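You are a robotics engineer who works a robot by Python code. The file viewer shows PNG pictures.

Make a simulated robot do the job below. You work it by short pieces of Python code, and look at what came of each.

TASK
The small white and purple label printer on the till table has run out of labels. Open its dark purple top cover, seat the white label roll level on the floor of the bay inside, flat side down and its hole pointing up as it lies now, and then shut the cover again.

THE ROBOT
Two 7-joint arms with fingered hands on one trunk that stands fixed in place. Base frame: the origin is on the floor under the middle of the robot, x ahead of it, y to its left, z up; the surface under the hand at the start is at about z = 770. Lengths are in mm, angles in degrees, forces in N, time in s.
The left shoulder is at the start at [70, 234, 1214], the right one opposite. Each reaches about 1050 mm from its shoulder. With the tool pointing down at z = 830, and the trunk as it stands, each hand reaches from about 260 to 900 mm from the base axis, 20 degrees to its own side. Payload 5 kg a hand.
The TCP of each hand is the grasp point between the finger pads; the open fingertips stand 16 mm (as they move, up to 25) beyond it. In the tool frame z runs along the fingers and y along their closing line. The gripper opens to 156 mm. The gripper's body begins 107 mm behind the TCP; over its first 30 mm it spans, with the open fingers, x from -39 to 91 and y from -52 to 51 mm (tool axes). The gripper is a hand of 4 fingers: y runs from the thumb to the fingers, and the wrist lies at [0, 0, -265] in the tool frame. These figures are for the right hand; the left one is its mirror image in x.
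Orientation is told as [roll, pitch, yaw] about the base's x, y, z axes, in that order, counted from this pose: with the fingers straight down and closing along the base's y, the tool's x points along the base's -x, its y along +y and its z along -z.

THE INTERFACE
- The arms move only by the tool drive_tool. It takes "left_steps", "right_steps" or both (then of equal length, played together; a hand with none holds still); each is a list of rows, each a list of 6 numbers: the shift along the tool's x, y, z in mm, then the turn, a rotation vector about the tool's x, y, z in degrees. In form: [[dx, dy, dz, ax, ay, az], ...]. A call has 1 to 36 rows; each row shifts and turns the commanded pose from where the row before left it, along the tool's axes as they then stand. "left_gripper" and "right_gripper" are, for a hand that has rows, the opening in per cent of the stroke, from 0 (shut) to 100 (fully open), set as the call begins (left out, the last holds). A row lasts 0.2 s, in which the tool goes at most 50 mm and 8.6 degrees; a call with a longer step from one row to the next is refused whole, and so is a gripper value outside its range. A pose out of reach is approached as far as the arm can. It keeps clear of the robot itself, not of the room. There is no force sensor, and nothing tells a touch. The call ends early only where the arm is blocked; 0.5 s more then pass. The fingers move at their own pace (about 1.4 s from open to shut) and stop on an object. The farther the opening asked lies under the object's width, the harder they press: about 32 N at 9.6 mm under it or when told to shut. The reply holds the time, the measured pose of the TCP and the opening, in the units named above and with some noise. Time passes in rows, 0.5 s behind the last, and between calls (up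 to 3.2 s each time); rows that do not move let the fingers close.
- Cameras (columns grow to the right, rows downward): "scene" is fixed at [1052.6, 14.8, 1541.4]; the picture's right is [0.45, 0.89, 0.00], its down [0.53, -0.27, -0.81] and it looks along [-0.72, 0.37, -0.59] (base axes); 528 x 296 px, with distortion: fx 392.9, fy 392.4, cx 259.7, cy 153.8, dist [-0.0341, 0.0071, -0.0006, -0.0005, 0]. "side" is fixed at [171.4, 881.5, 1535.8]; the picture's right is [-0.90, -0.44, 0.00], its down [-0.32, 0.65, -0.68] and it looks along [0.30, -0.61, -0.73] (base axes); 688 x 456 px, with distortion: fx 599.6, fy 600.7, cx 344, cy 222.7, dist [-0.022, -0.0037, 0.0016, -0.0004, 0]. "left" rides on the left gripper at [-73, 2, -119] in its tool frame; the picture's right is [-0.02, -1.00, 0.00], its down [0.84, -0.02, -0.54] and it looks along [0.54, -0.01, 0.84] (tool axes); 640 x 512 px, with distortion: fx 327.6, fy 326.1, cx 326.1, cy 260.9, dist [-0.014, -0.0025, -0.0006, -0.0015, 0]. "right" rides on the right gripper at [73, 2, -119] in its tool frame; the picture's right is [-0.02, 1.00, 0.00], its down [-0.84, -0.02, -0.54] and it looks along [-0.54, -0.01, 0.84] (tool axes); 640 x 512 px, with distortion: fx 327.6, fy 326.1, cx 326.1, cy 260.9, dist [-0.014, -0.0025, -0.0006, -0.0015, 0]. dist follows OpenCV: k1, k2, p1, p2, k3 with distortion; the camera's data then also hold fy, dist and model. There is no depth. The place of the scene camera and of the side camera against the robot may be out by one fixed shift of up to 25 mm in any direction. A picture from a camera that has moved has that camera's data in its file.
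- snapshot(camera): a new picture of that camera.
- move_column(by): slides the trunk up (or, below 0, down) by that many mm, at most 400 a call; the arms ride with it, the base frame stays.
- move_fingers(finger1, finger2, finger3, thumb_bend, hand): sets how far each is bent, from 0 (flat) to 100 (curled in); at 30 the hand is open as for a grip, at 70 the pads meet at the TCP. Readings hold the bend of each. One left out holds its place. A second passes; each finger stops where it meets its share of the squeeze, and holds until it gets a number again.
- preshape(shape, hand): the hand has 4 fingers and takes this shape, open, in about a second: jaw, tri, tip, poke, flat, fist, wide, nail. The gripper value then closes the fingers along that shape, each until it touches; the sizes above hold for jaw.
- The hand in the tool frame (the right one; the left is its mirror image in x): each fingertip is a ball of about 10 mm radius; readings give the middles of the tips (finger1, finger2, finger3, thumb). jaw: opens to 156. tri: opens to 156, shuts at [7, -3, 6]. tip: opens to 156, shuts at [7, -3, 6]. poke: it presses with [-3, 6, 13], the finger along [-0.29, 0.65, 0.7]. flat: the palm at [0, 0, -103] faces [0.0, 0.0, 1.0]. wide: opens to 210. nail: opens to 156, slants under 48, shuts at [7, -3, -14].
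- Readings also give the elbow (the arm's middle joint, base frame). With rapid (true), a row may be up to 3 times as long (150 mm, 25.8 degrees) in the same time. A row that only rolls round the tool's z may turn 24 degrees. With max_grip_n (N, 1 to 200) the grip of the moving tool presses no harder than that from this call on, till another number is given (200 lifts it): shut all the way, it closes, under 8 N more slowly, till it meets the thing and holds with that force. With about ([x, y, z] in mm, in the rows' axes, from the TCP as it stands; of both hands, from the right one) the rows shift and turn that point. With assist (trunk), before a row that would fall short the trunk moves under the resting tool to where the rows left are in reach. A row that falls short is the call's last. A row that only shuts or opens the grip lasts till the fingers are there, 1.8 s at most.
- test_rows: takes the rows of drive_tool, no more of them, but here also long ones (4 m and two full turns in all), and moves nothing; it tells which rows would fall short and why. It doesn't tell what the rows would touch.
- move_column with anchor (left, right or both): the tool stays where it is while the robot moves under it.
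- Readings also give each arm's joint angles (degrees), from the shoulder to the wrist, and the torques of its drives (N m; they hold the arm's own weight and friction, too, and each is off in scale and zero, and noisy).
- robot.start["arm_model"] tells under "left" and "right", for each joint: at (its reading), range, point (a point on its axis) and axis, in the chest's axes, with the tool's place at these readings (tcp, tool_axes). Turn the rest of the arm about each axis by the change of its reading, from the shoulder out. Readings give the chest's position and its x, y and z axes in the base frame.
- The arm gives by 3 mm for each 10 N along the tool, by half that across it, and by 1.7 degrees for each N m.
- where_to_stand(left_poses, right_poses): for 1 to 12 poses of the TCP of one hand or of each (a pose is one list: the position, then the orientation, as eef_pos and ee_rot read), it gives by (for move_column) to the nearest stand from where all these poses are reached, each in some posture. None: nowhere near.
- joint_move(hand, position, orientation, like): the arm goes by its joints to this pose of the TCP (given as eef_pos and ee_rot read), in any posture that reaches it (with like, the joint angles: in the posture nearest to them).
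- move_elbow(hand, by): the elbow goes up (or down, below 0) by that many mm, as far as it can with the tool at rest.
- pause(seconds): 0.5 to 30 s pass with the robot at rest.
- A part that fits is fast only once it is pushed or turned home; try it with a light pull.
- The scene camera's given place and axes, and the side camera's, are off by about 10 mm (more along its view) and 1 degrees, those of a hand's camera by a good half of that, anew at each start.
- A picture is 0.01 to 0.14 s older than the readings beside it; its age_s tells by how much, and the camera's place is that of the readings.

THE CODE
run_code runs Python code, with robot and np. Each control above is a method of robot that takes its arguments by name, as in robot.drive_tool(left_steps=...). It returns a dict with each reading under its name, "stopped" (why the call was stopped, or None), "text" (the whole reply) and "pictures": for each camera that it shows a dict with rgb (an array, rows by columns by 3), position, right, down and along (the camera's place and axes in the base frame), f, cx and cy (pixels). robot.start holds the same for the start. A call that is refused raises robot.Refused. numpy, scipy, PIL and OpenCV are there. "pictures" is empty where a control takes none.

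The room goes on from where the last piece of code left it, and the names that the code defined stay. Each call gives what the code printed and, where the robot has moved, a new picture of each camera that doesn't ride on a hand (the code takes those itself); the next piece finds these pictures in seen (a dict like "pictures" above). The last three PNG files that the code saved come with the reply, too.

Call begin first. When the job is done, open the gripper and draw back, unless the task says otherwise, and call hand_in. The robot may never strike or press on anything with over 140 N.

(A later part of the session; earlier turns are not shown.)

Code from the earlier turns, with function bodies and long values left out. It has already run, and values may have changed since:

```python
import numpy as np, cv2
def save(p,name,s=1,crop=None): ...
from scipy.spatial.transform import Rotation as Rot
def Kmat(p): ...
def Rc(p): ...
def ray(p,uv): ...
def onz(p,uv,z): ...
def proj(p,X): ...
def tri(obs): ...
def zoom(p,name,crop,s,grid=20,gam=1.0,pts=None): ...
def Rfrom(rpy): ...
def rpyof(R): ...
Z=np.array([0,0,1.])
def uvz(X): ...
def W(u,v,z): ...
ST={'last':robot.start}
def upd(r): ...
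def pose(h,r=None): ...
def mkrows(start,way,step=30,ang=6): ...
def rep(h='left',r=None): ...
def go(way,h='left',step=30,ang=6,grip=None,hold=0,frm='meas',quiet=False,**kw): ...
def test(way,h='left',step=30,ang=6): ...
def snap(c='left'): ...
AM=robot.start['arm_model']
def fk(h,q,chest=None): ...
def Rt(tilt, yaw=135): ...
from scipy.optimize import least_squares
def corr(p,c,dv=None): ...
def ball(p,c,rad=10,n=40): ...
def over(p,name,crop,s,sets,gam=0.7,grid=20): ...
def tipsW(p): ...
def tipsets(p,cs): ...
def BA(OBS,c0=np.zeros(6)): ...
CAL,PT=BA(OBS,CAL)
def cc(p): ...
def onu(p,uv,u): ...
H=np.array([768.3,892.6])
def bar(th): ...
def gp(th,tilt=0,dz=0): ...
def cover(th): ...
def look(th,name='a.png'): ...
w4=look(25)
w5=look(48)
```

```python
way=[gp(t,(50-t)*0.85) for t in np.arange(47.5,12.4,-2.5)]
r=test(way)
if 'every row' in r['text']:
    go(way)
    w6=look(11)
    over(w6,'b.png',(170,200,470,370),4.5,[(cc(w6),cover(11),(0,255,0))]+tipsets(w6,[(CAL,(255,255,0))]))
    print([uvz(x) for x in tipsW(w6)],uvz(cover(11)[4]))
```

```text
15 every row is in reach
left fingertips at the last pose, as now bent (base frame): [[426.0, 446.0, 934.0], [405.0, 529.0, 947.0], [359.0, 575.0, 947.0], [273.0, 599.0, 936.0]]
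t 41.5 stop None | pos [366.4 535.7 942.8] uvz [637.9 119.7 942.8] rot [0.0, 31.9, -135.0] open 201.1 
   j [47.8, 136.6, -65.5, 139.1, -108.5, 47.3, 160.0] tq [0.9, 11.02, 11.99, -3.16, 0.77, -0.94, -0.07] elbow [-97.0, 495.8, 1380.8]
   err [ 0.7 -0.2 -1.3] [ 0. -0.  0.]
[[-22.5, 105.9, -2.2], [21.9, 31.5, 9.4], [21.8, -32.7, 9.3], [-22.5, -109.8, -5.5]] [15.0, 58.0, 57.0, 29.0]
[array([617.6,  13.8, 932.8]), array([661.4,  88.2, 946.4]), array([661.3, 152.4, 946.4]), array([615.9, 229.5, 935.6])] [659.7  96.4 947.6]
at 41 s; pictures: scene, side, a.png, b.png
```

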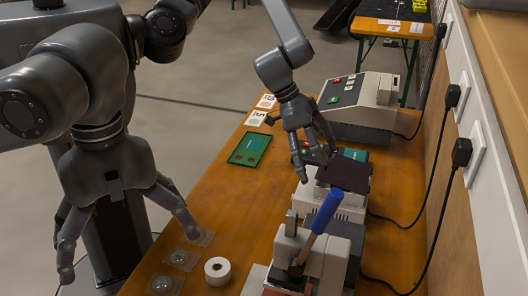

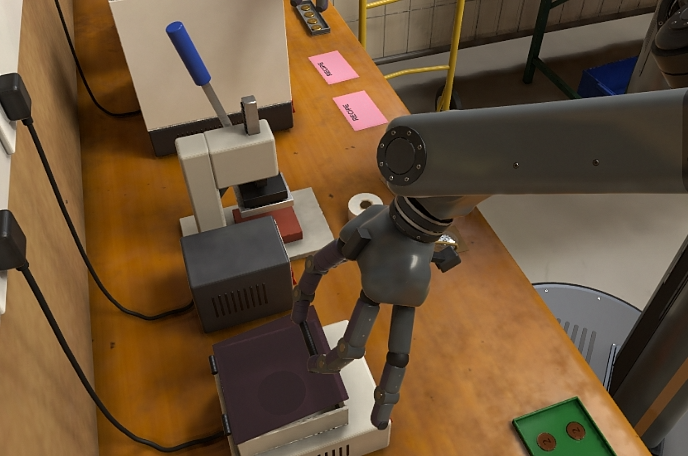

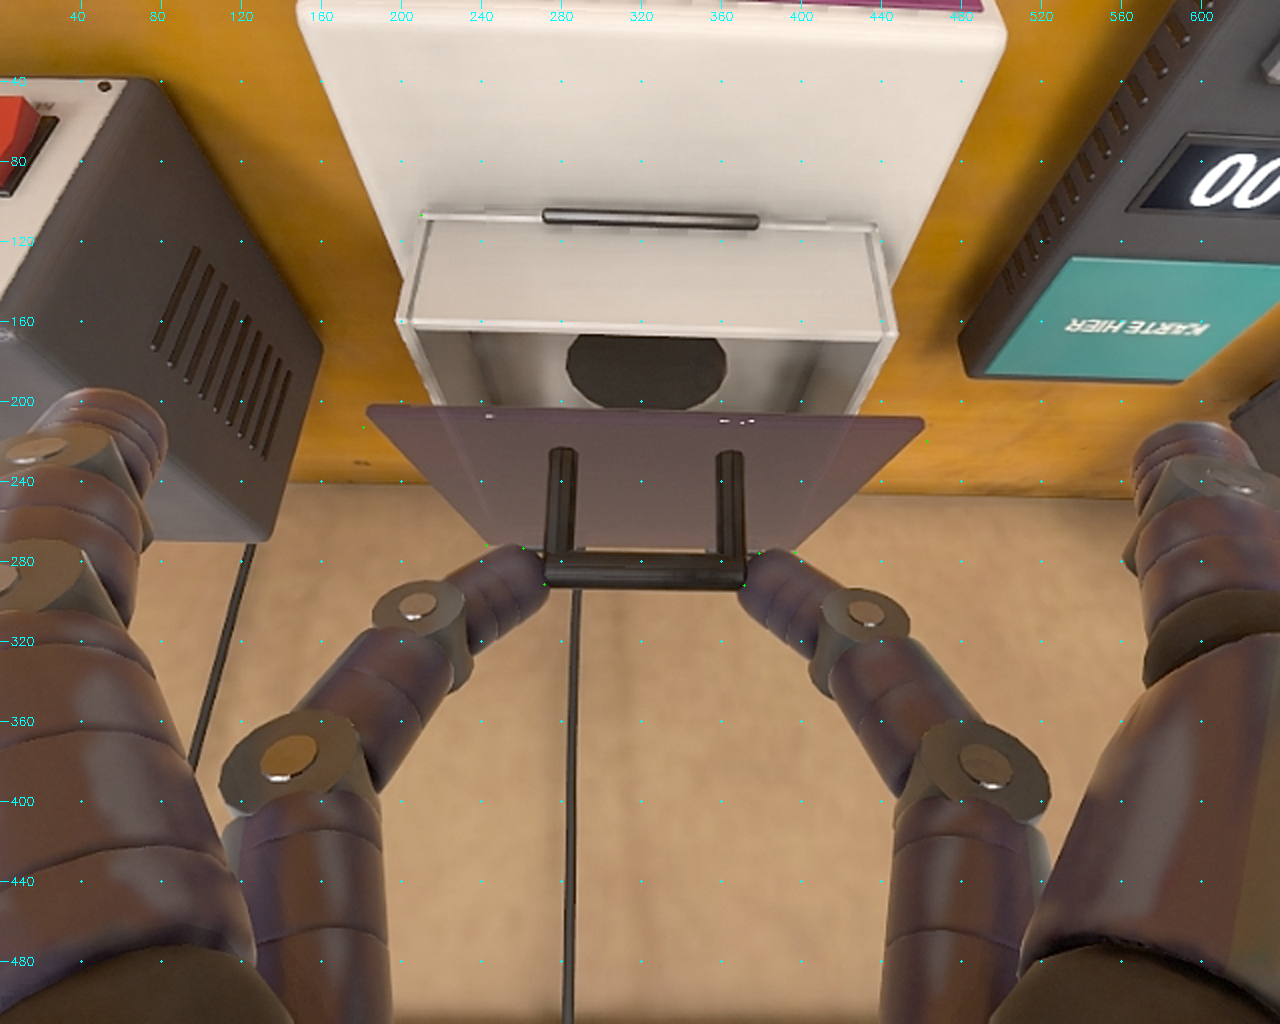

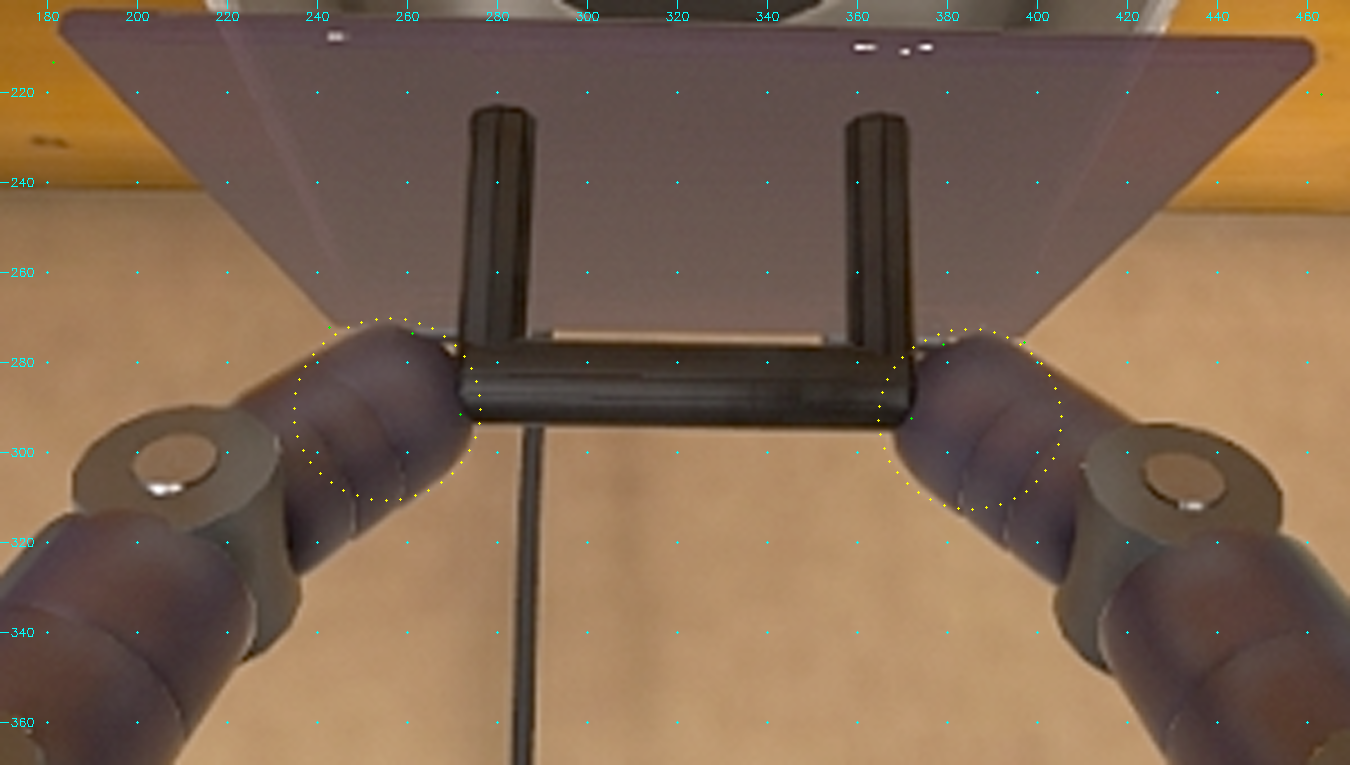

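```python
go([gp(9.5,32)])
wa=snap()
r=upd(robot.move_fingers(finger2=50,finger3=50,hand='left'))
r=upd(robot.pause(seconds=1))
wb=snap()
over(wa,'a.png',(150,90,490,340),3.5,[(cc(wa),cover(6),(0,255,0))])
over(wb,'b.png',(150,90,490,340),3.5,[(cc(wb),cover(6),(0,255,0)),(cc(wb),cover(0),(255,0,0))])
```

```text
t 42.1 stop None | pos [365.6 533.6 939. ] uvz [635.8 118.8 939. ] rot [0.0, 31.8, -135.1] open 201.1 
   j [47.6, 136.4, -66.1, 139.5, -109.6, 47.1, 160.9] tq [0.4, 11.18, 11.99, -3.61, 0.87, -0.37, -0.12] elbow [-91.6, 498.0, 1384.0]
   err [ 1.8 -0.3  0.6] [-0.1  0.1 -0.1]
at 44 s; pictures: scene, side, a.png, b.png
```

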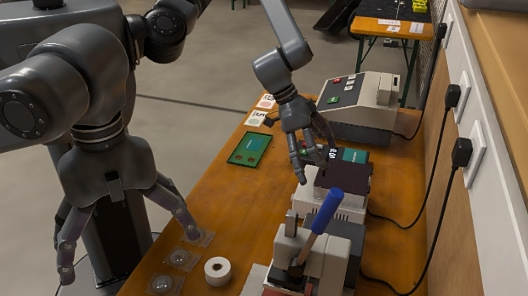

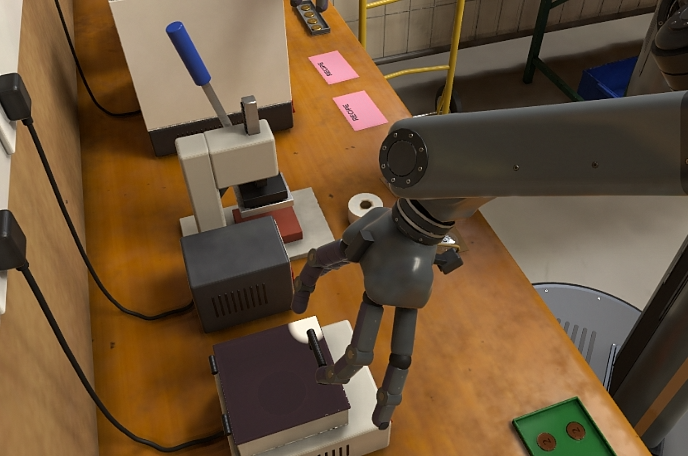

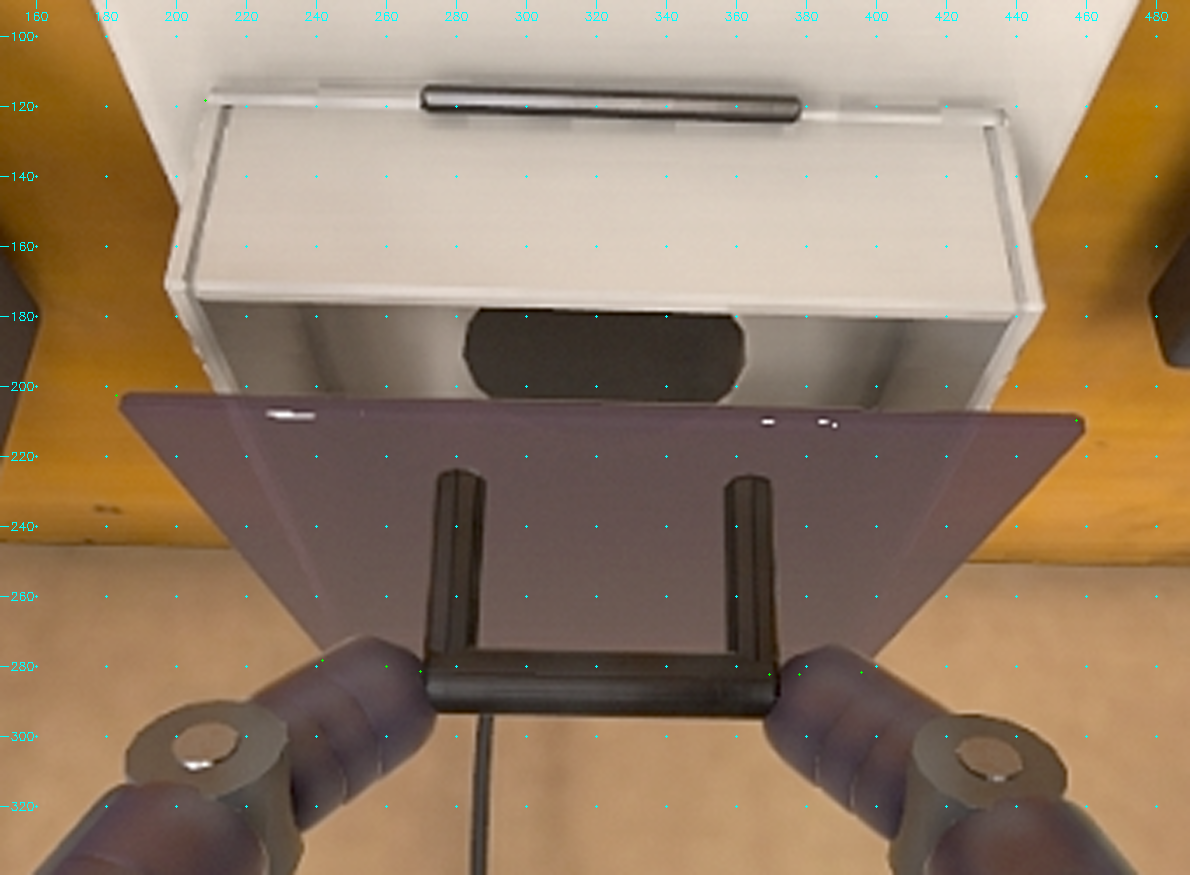

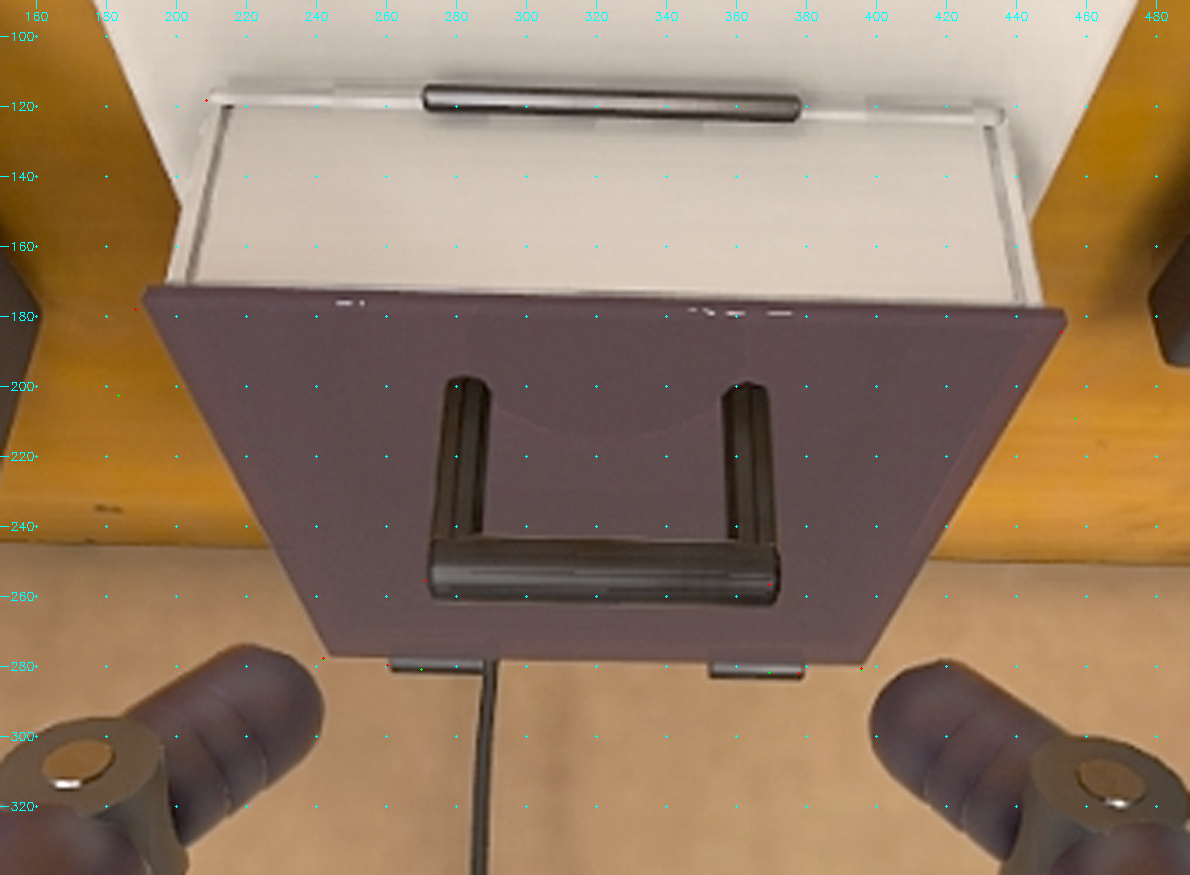

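```python
p,R=pose('left')
go([(p+Z*25,R)],step=15,quiet=True)
r=upd(robot.move_column(by=130,anchor='left'));rep();print(r['chest position'],r['right_eef_pos'])
VC=120.3;B0=np.array([650.8,923.8]);OFF=np.array([21.7,0,9.2])
def tl(t): return float(np.clip(45-t,0,45))
test([gp(0,45,20),gp(0,45,0)]+[gp(t,tl(t)) for t in range(5,111,5)])
```

```text
t 47.5 stop None | pos [365.1 534.8 963.2] uvz [636.3 120.  963.2] rot [0.0, 31.8, -135.1] open 199.1 
   j [54.8, 122.6, -84.3, 135.8, -132.1, 49.1, 172.5] tq [1.26, 11.65, 12.01, -0.01, 0.6, -0.12, -0.09] elbow [-60.1, 544.6, 1435.5]
[1.5, 0.2, 1342.0] [610.9, 21.9, 1238.7]
26 left hand would fall short: row 4 (row 4: joint 5, 7 at its end (1 is at the shoulder); short by 21.0 mm and 1.0 degrees; another posture of the arm reaches the last pose; with assist the robot looks for a place from which the rows are in reach)
left fingertips at the last pose, as now bent (base frame): [[550.0, 571.0, 1005.0], [540.0, 643.0, 995.0], [472.0, 711.0, 996.0], [399.0, 722.0, 1006.0]]
at 48 s; pictures: scene, side
```

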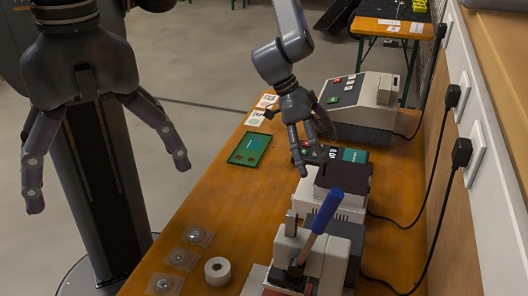

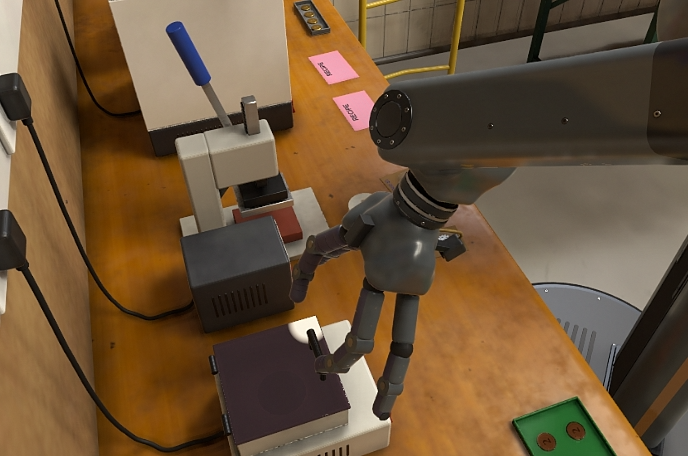

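```python
RNG=np.array(AM['left']['range'])
def ik(target,q0,chestz=None,elbow_z=None,w=0.02):
    chest=np.array(ST['last']['chest position'],float)
    if chestz is not None: chest[2]=chestz
    def f(q):
        p,R,pts=fk('left',q,chest)
        r=[p-target[0],np.degrees(Rot.from_matrix(R@target[1].T).as_rotvec())*3,w*(q-q0)]
        if elbow_z is not None: r.append([0.3*(pts[3][2]-elbow_z)])
        return np.concatenate(r)
    s=least_squares(f,np.array(q0,float));p,R,pts=fk('left',s.x,chest)
    return s.x,np.linalg.norm(p-target[0]),pts[3]
q0=np.array(ST['last']['left_joint angles'])
for cz in (1214,1280,1342):
  for dez in (-100,0,100):
    for t in (0,45,100):
        q,e,el=ik(gp(t,tl(t)),q0,cz,cz+dez);print(cz,dez,t,q,round(e,1),el)
```

```text
1214 -100 0 [ 107.7  149.  -114.9  149.  -145.8   65.6  143.6] 0.0 [-196.7  440.2 1114.1]
1214 -100 45 [ 139.4  114.4 -117.5  106.4 -103.3  112.9  129.2] 0.0 [   5.7  565.6 1114.2]
1214 -100 100 [ 177.2  109.1 -148.7   84.1 -114.   114.4  118. ] 0.0 [  94.5  571.2 1114.2]
1214 0 0 [  88.3  139.2 -102.8  148.6 -143.4   59.9  159.8] 0.0 [-173.9  487.4 1214.1]
1214 0 45 [ 92.1 110.4 -84.2 106.1 -88.5  97.7 130.8] 0.0 [ -20.4  574.3 1214.1]
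1214 0 100 [ 97.1  96.5 -88.3  83.2 -91.8  98.6 121.6] 0.0 [  64.3  586.4 1214.3]
1214 100 0 [  63.8  133.9  -84.9  148.5 -142.5   53.9  176.8] 0.0 [-125.   509.3 1314. ]
1214 100 45 [ 50.8 117.1 -56.5 106.5 -74.6  83.  128.6] 0.0 [ -22.3  558.8 1314. ]
1214 100 100 [ 21.  108.6 -30.8  83.7 -71.7  83.5 119.5] 0.0 [  63.4  572.  1313.9]
1280 -100 0 [ 107.   146.6 -126.1  145.  -157.5   59.9  150. ] 0.0 [-189.5  449.1 1180.1]
1280 -100 45 [ 132.2  116.4 -119.9  107.1 -104.3  103.6  128.8] 0.0 [ -14.5  560.9 1180.2]
1280 -100 100 [ 165.   108.8 -146.7   84.6 -110.4  104.7  119.1] 0.0 [  72.9  572.  1180.2]
1280 0 0 [  86.6  132.3 -113.3  144.9 -157.    57.4  170.6] 0.0 [-143.2  513.8 1280.1]
1280 0 45 [ 89.7 111.1 -90.9 106.8 -90.2  88.9 130.7] 0.0 [ -24.3  573.3 1280.1]
1280 0 100 [ 89.6  97.2 -90.1  84.  -89.9  89.5 121.7] 0.0 [  59.6  586.3 1280.2]
1280 100 0 [  53.6  123.5  -87.6  145.  -157.5   54.9  192.6] 0.0 [ -61.9  544.7 1380. ]
1280 100 45 [ 46.4 116.  -61.2 107.1 -76.1  74.1 128.9] 0.0 [ -10.4  562.  1379.9]
1280 100 100 [ 14.1 108.8 -33.4  84.6 -69.4  74.3 119. ] 0.0 [  74.6  572.  1379.9]
1342 -100 0 [ 107.3  141.5 -135.7  139.6 -167.7   56.2  158.8] 0.0 [-170.7  470.1 1242.1]
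1342 -100 45 [ 128.7  117.2 -124.8  106.2 -105.8   95.2  128.5] 0.0 [ -23.4  558.5 1242.2]
1342 -100 100 [ 158.9  108.6 -149.5   83.7 -108.2   96.1  119.5] 0.0 [  63.1  571.9 1242.2]
1342 0 0 [  84.2  122.6 -121.2  139.7 -168.3   56.9  183.6] 0.0 [ -95.3  544.6 1342.1]
1342 0 45 [ 87.4 110.  -97.2 105.8 -91.8  80.5 130.9] 0.0 [ -18.4  574.9 1342.1]
1342 0 100 [ 82.2  96.4 -91.5  83.2 -88.   80.9 121.6] 0.0 [  64.8  586.4 1342.2]
1342 100 0 [  26.9  112.7  -72.9  139.8 -168.5   57.9  211.1] 0.0 [  31.6  569.7 1441.8]
1342 100 45 [ 38.6 113.9 -62.5 106.1 -76.7  65.2 129.2] 0.0 [  11.2  566.7 1441.9]
1342 100 100 [  2.2 109.1 -31.2  84.  -65.8  65.2 117.9] 0.0 [  95.7  571.2 1441.8]
at 48 s; pictures: none, as the robot has not moved
```

```python
T0=36
def tl(t): return float(np.clip(T0-t,0,T0))
for ez in (1280,1342,1400):
    q,e,el=ik(gp(0,T0),q0,1342,ez);print(ez,q,round(e,1),el)
r=upd(robot.move_elbow(hand='left',by=-120));rep()
test([gp(0,T0,20),gp(0,T0,0)]+[gp(t,tl(t)) for t in range(5,111,5)])
```

```text
1280 [ 101.2  133.1 -126.6  136.5 -150.3   58.6  157.4] 0.0 [-141.4  508.2 1280.1]
1342 [  85.3  124.2 -116.   136.4 -149.5   55.1  169.8] 0.0 [-102.2  540.9 1342.1]
1400 [  62.9  118.1  -98.6  136.4 -149.5   51.8  182.5] 0.0 [ -52.6  558.9 1400. ]
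t 49.7 stop None | pos [365.  534.7 963.5] uvz [636.2 120.  963.5] rot [-0.1, 31.8, -135.3] open 199.2 
   j [92.5, 129.3, -112.8, 135.9, -135.8, 60.1, 154.7] tq [-1.12, 0.68, 13.02, 2.84, 0.76, -0.41, -0.02] elbow [-127.5, 522.2, 1324.1]
24 every row is in reach
left fingertips at the last pose, as now bent (base frame): [[550.0, 571.0, 1004.0], [540.0, 643.0, 994.0], [472.0, 711.0, 995.0], [398.0, 722.0, 1005.0]]
at 50 s; pictures: scene, side
```

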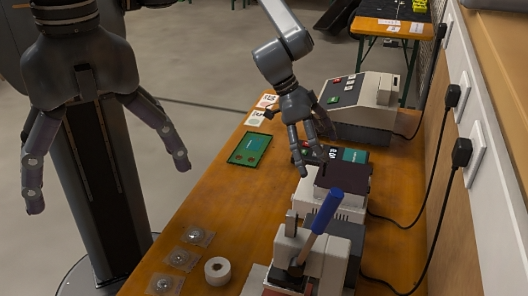

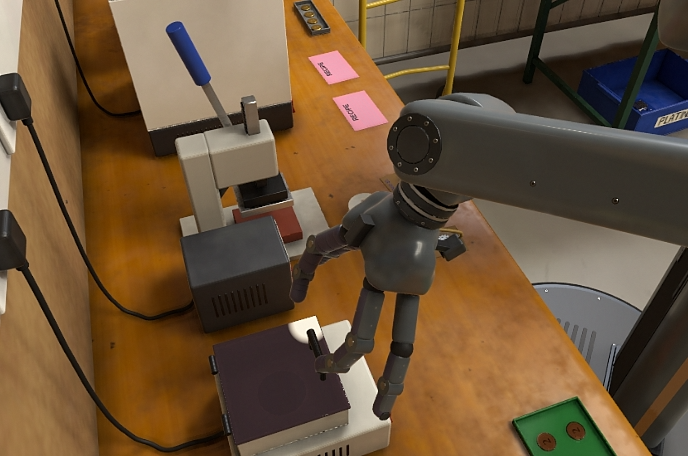

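```python
go([gp(0,T0,18),gp(0,T0,0)],step=10,max_grip_n=32)
def near(th,name='b.png',crop=(170,190,470,370)):
    w=snap();w['tips']=ST['last']['left_fingertips'];print(w['tips'],ST['last']['left_bend'])
    over(w,name,crop,4.5,[(cc(w),cover(th),(0,255,0))]+tipsets(w,[(CAL,(255,255,0))]))
    print('tips',[uvz(x) for x in tipsW(w)[1:3]],'bar',uvz(cover(th)[4]));return w
w7=near(0)
```

```text
t 51.1 stop None | pos [357.9 529.6 916.6] uvz [627.6 121.4 916.6] rot [0.0, 35.9, -135.2] open 199.3 
   j [92.5, 127.4, -121.3, 136.3, -149.9, 56.5, 164.7] tq [-0.45, 0.18, 12.12, 3.51, 0.59, -0.47, -0.09] elbow [-119.0, 531.3, 1320.3]
   err [-1.   0.6 -1.9] [-0.1  0.1 -0.2]
[[-22.5, 105.9, -2.2], [22.4, 47.9, 6.8], [22.0, -47.8, 5.7], [-21.6, -107.9, -4.2]] [15.0, 50.0, 50.0, 22.0]
tips [array([649.5,  73.4, 924.2]), array([648.9, 169.1, 924.9])] bar [651.2  96.4 925.8]
at 51 s; pictures: scene, side, b.png
```

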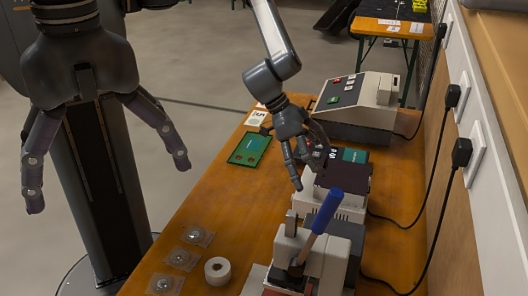

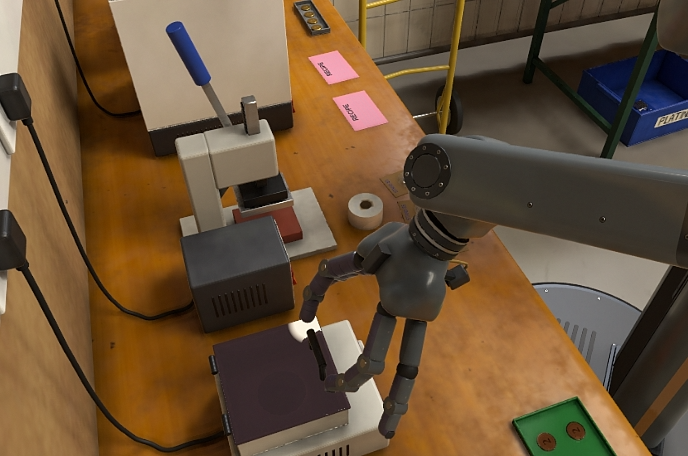

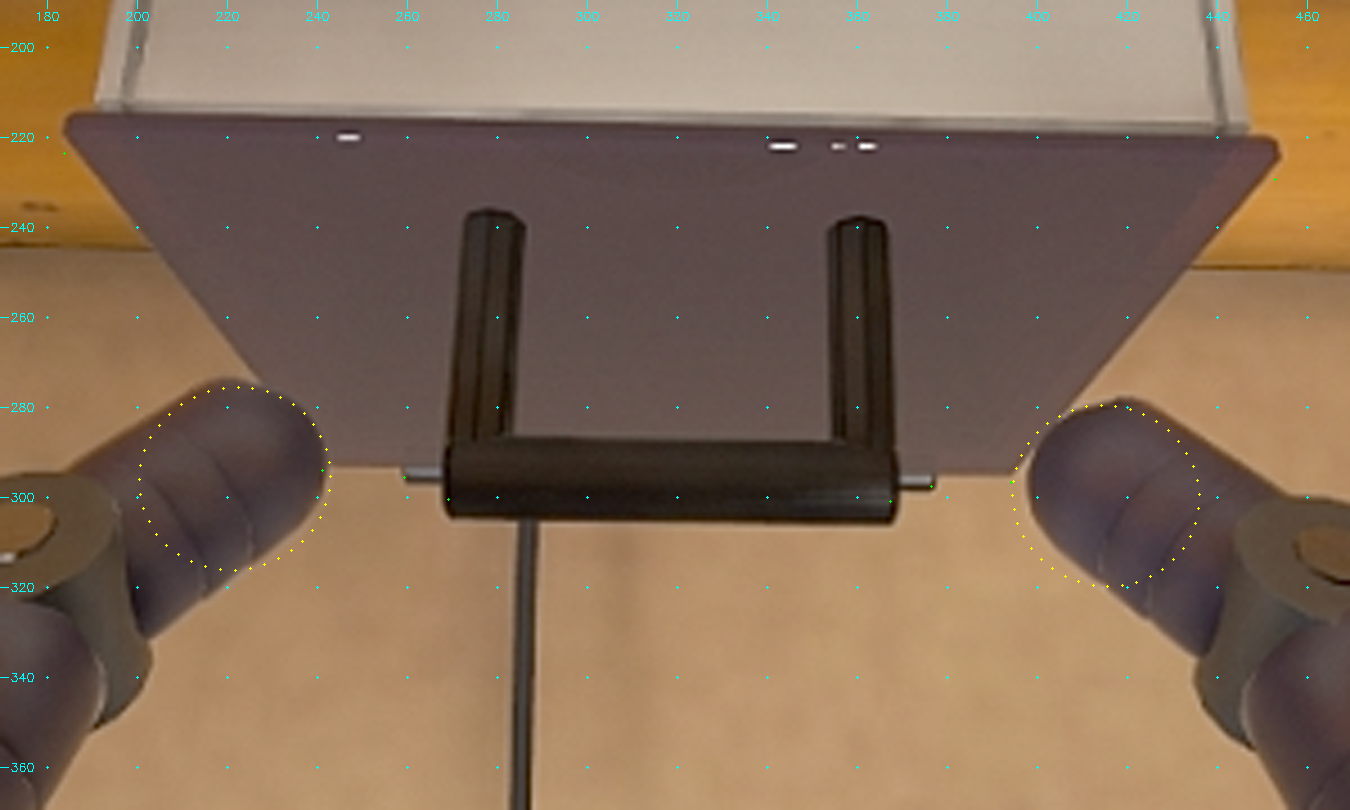

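```python
r=upd(robot.move_fingers(finger2=68,finger3=68,hand='left'))
r=upd(robot.pause(seconds=0.7));rep()
w8=near(0)
```

```text
t 52.8 stop None | pos [357.3 528.4 918.7] uvz [626.3 121.  918.7] rot [-0.1, 35.9, -135.3] open 200.8 
   j [92.5, 127.4, -121.3, 136.5, -149.9, 56.6, 164.7] tq [-0.63, 0.32, 12.14, 3.01, 0.28, -0.41, -0.05] elbow [-123.7, 532.9, 1319.1]
[[-22.5, 105.9, -2.2], [21.8, 33.7, 10.3], [21.6, -31.8, 10.2], [-21.6, -110.0, -5.1]] [15.0, 57.0, 57.0, 28.0]
tips [array([649.8,  87.2, 923.1]), array([649.9, 152.7, 923.1])] bar [651.2  96.4 925.8]
at 53 s; pictures: scene, side, b.png
```

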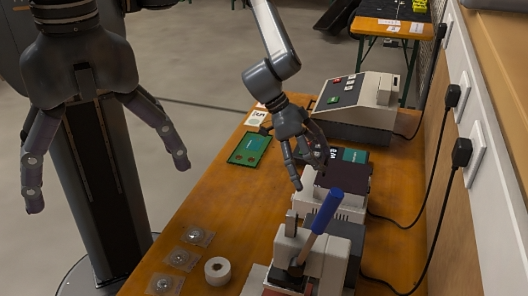

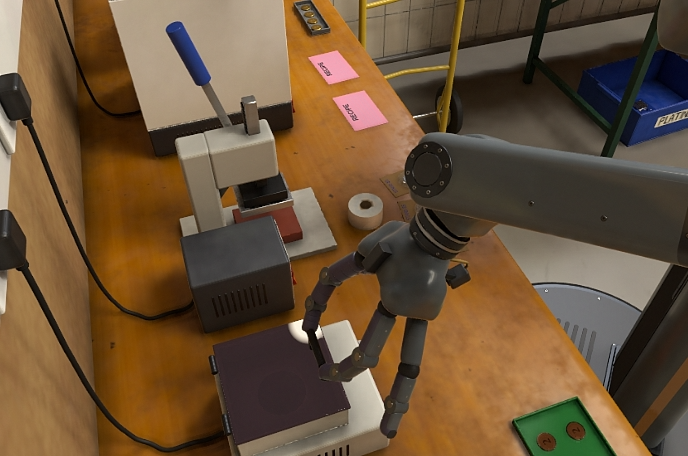

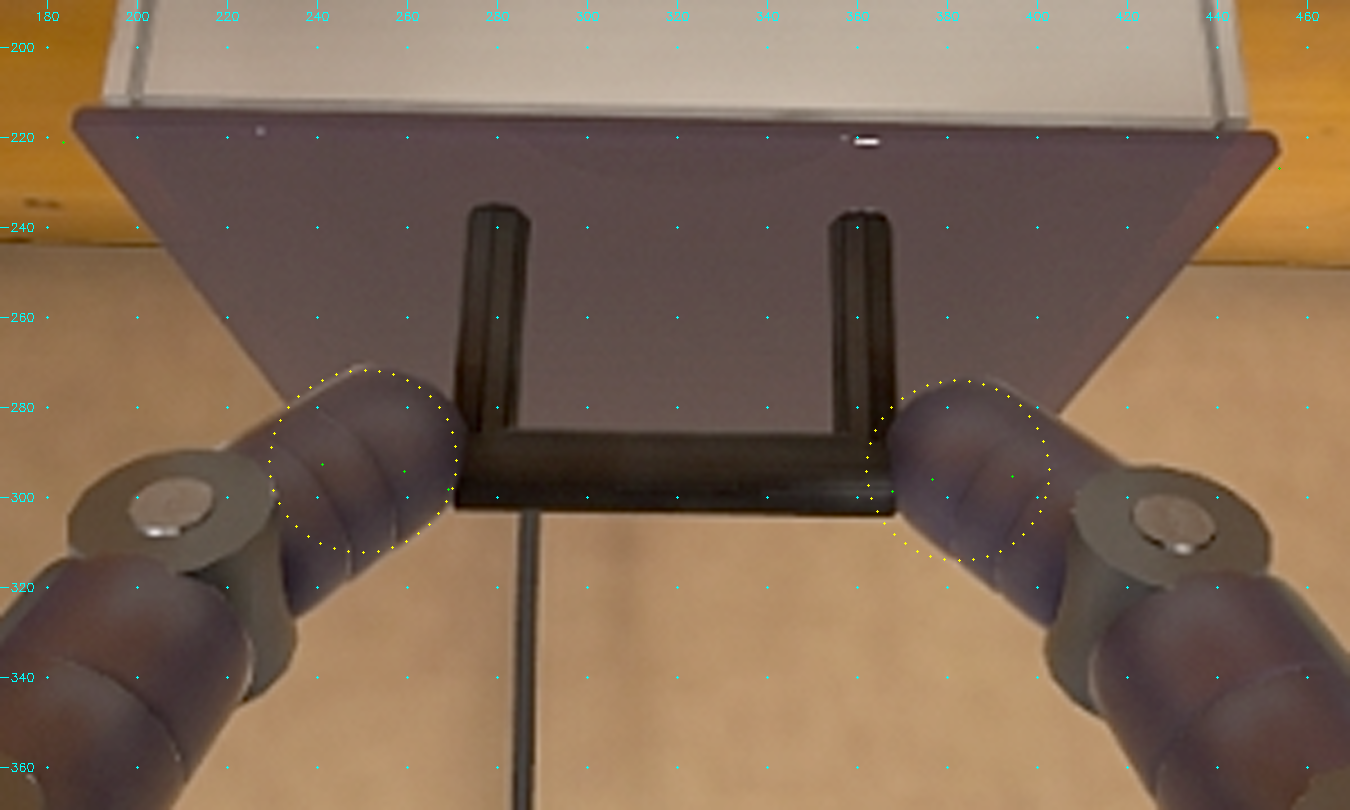

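```python
B0=np.array([650.3,923.3]);OFF=np.array([21.7,0,10.2])
go([gp(t,tl(t)) for t in np.arange(3,45.1,3)])
w9=near(45)
```

```text
t 56.1 stop None | pos [ 397.3  568.  1007.2] uvz [ 682.6  120.7 1007.2] rot [-0.2, 0.3, -135.1] open 200.8 
   j [100.6, 111.0, -107.6, 105.9, -96.0, 83.5, 130.9] tq [5.6, -3.29, 15.49, -0.1, 1.13, -0.61, -0.06] elbow [-24.9, 574.0, 1320.2]
   err [-1.9 -1.3 -0.7] [ 0.4 -0.1 -0.1]
[[-22.5, 105.9, -2.2], [21.8, 33.7, 10.3], [21.6, -31.8, 10.2], [-21.6, -110.0, -5.1]] [15.0, 57.0, 58.0, 28.0]
tips [array([704.4,  87. , 996.9]), array([704.3, 152.5, 997.2])] bar [709.   96.4 998.9]
at 56 s; pictures: scene, side, b.png
```

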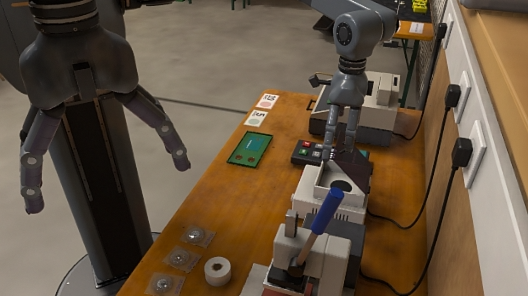

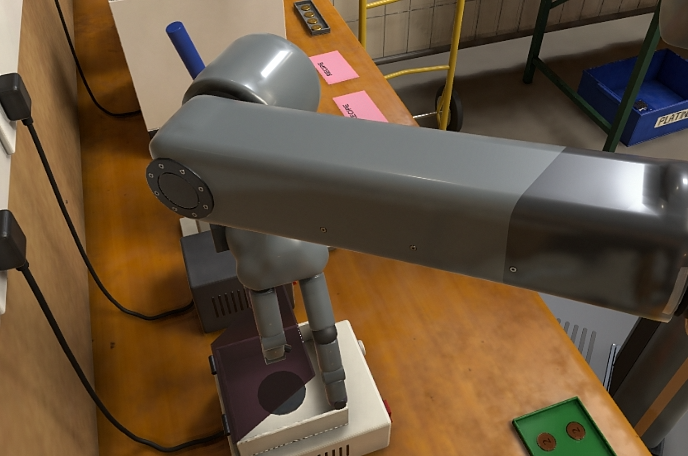

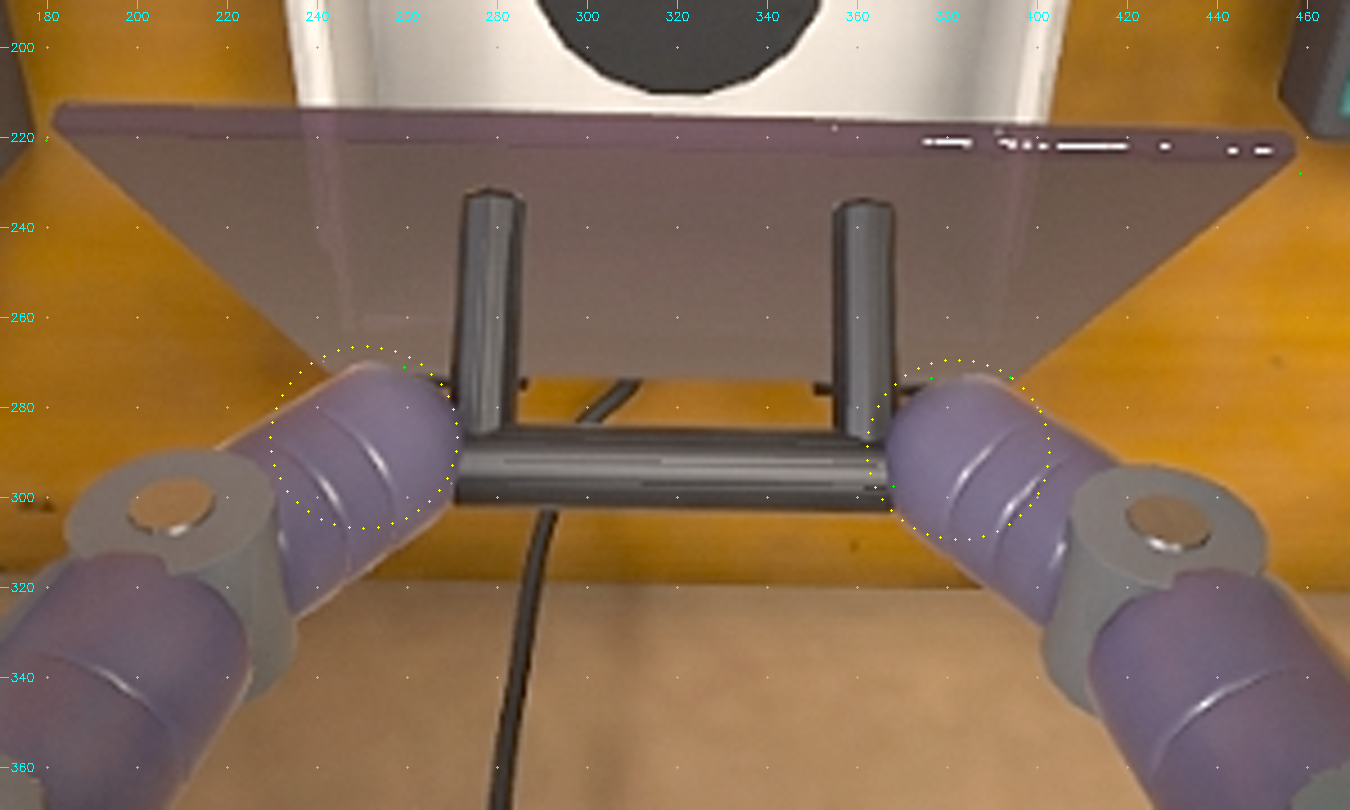

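```python
go([gp(t,tl(t)) for t in np.arange(47.5,70.1,2.5)])
w10=near(70)
```

```text
t 58.5 stop None | pos [ 435.6  607.2 1025.3] uvz [ 737.4  121.3 1025.3] rot [0.1, -0.2, -134.4] open 200.8 
   j [100.6, 104.5, -105.8, 95.7, -93.0, 84.8, 127.1] tq [6.42, -2.13, 15.27, -0.75, 1.03, -0.22, -0.03] elbow [17.2, 583.3, 1330.4]
   err [0.9 2.3 1.1] [-0.2  0.1  0.6]
[[-22.5, 105.9, -2.2], [21.8, 33.7, 10.3], [21.6, -31.8, 10.2], [-21.6, -110.0, -5.1]] [15.0, 57.0, 58.0, 28.0]
tips [array([ 759.5,   87.9, 1015. ]), array([ 758.6,  153.3, 1015. ])] bar [ 759.5   96.4 1014. ]
at 59 s; pictures: scene, side, b.png
```

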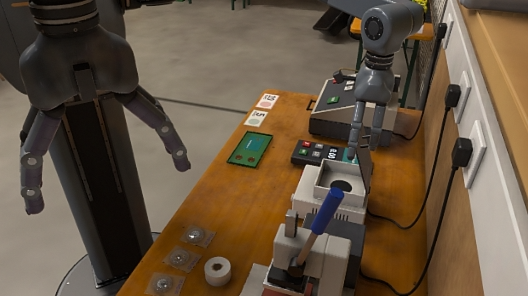

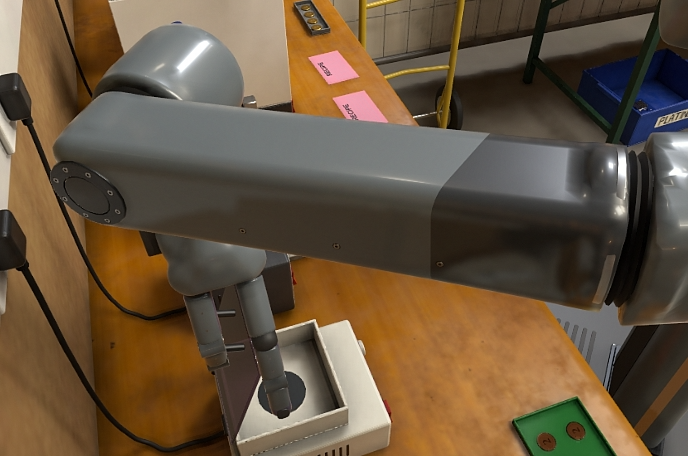

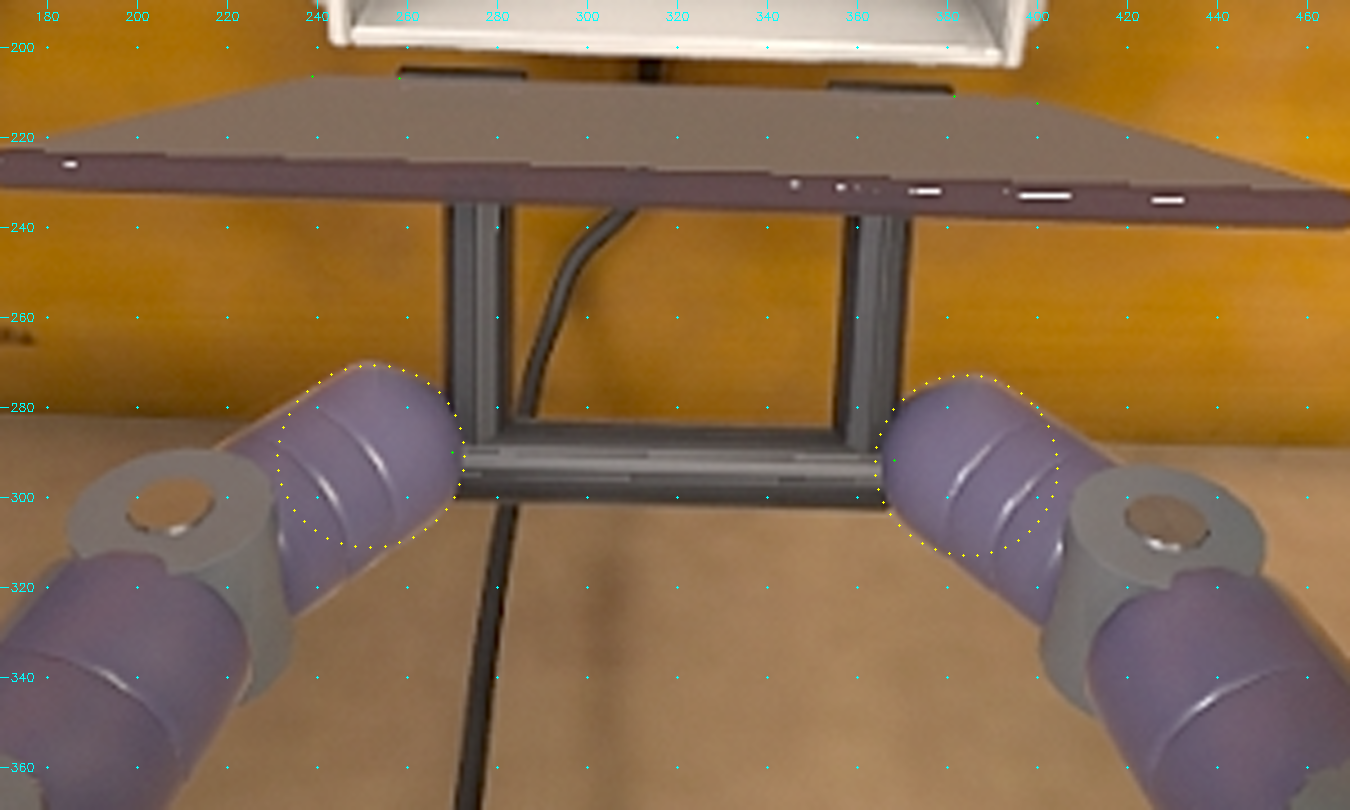

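```python
B0=np.array([651.8,922.9])
go([gp(t,tl(t)) for t in np.arange(72.5,90.1,2.5)],frm='meas')
w11=near(90,crop=(150,140,490,350))
```

```text
t 60.5 stop None | pos [ 466.5  635.5 1020.5] uvz [ 779.2  119.5 1020.5] rot [-0.1, 0.2, -135.1] open 200.8 
   j [99.6, 99.2, -106.3, 87.5, -91.3, 82.9, 123.5] tq [6.97, -3.6, 13.33, 1.02, 1.81, -0.15, -0.04] elbow [46.0, 584.3, 1338.5]
   err [2.2 1.1 1.2] [ 0.2 -0.1 -0.1]
[[-22.5, 105.9, -2.2], [21.8, 32.0, 10.2], [22.1, -33.4, 9.7], [-21.6, -110.0, -5.1]] [15.0, 58.0, 57.0, 28.0]
tips [array([ 801. ,   87.5, 1010.3]), array([ 801.4,  152.9, 1010.9])] bar [ 801.5   96.4 1009.7]
at 61 s; pictures: scene, side, b.png
```

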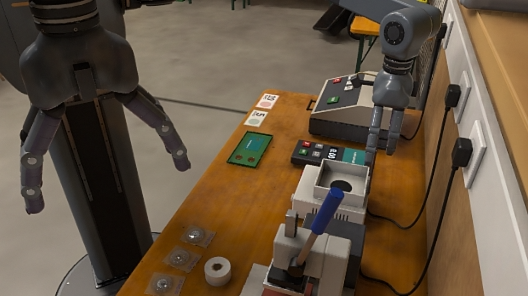

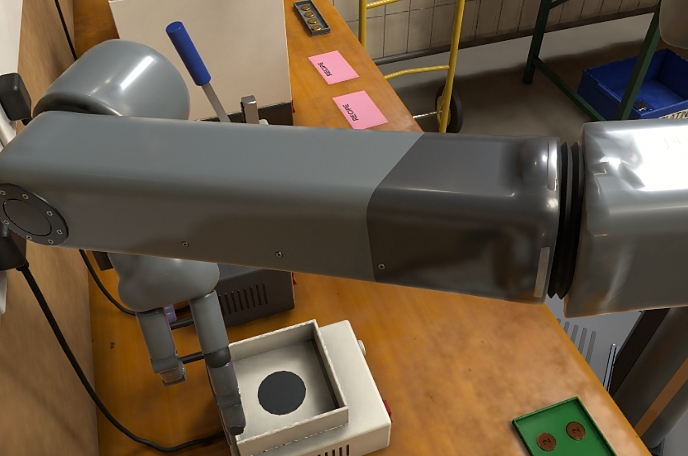

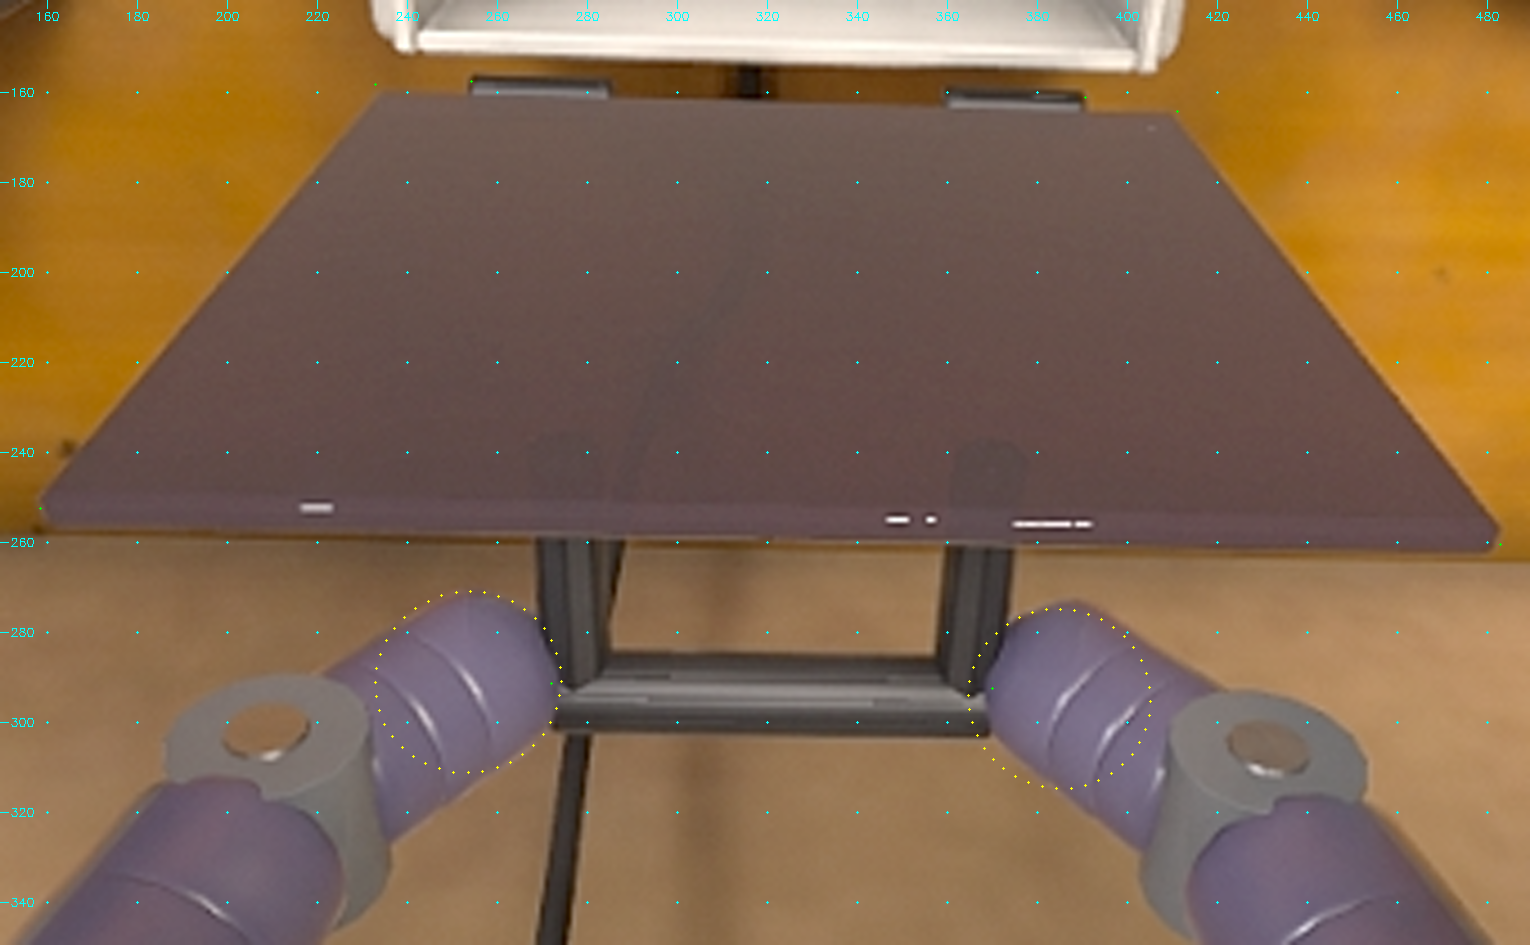

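```python
B0=np.array([652.8,922.6])
go([gp(t,0) for t in np.arange(92,98.1,2)],hold=1)
w12=near(99,crop=(150,110,490,350))
```

```text
t 61.6 stop None | pos [ 474.5  644.5 1012. ] uvz [ 791.3  120.2 1012. ] rot [0.2, 0.1, -135.2] open 200.8 
   j [98.8, 97.3, -107.0, 84.3, -90.1, 81.5, 122.1] tq [8.25, -3.1, 14.24, -0.1, 1.76, 0.2, 0.01] elbow [58.8, 587.4, 1335.9]
   err [-0.7 -0.9 -1. ] [-0.1 -0.2 -0.2]
[[-22.5, 105.9, -2.2], [21.8, 32.0, 10.2], [22.1, -33.4, 9.7], [-21.6, -110.0, -5.1]] [15.0, 58.0, 57.0, 28.0]
tips [array([ 813. ,   88.1, 1001.9]), array([ 813.5,  153.5, 1002.2])] bar [ 819.4   96.4 1003. ]
at 62 s; pictures: scene, side, b.png
```

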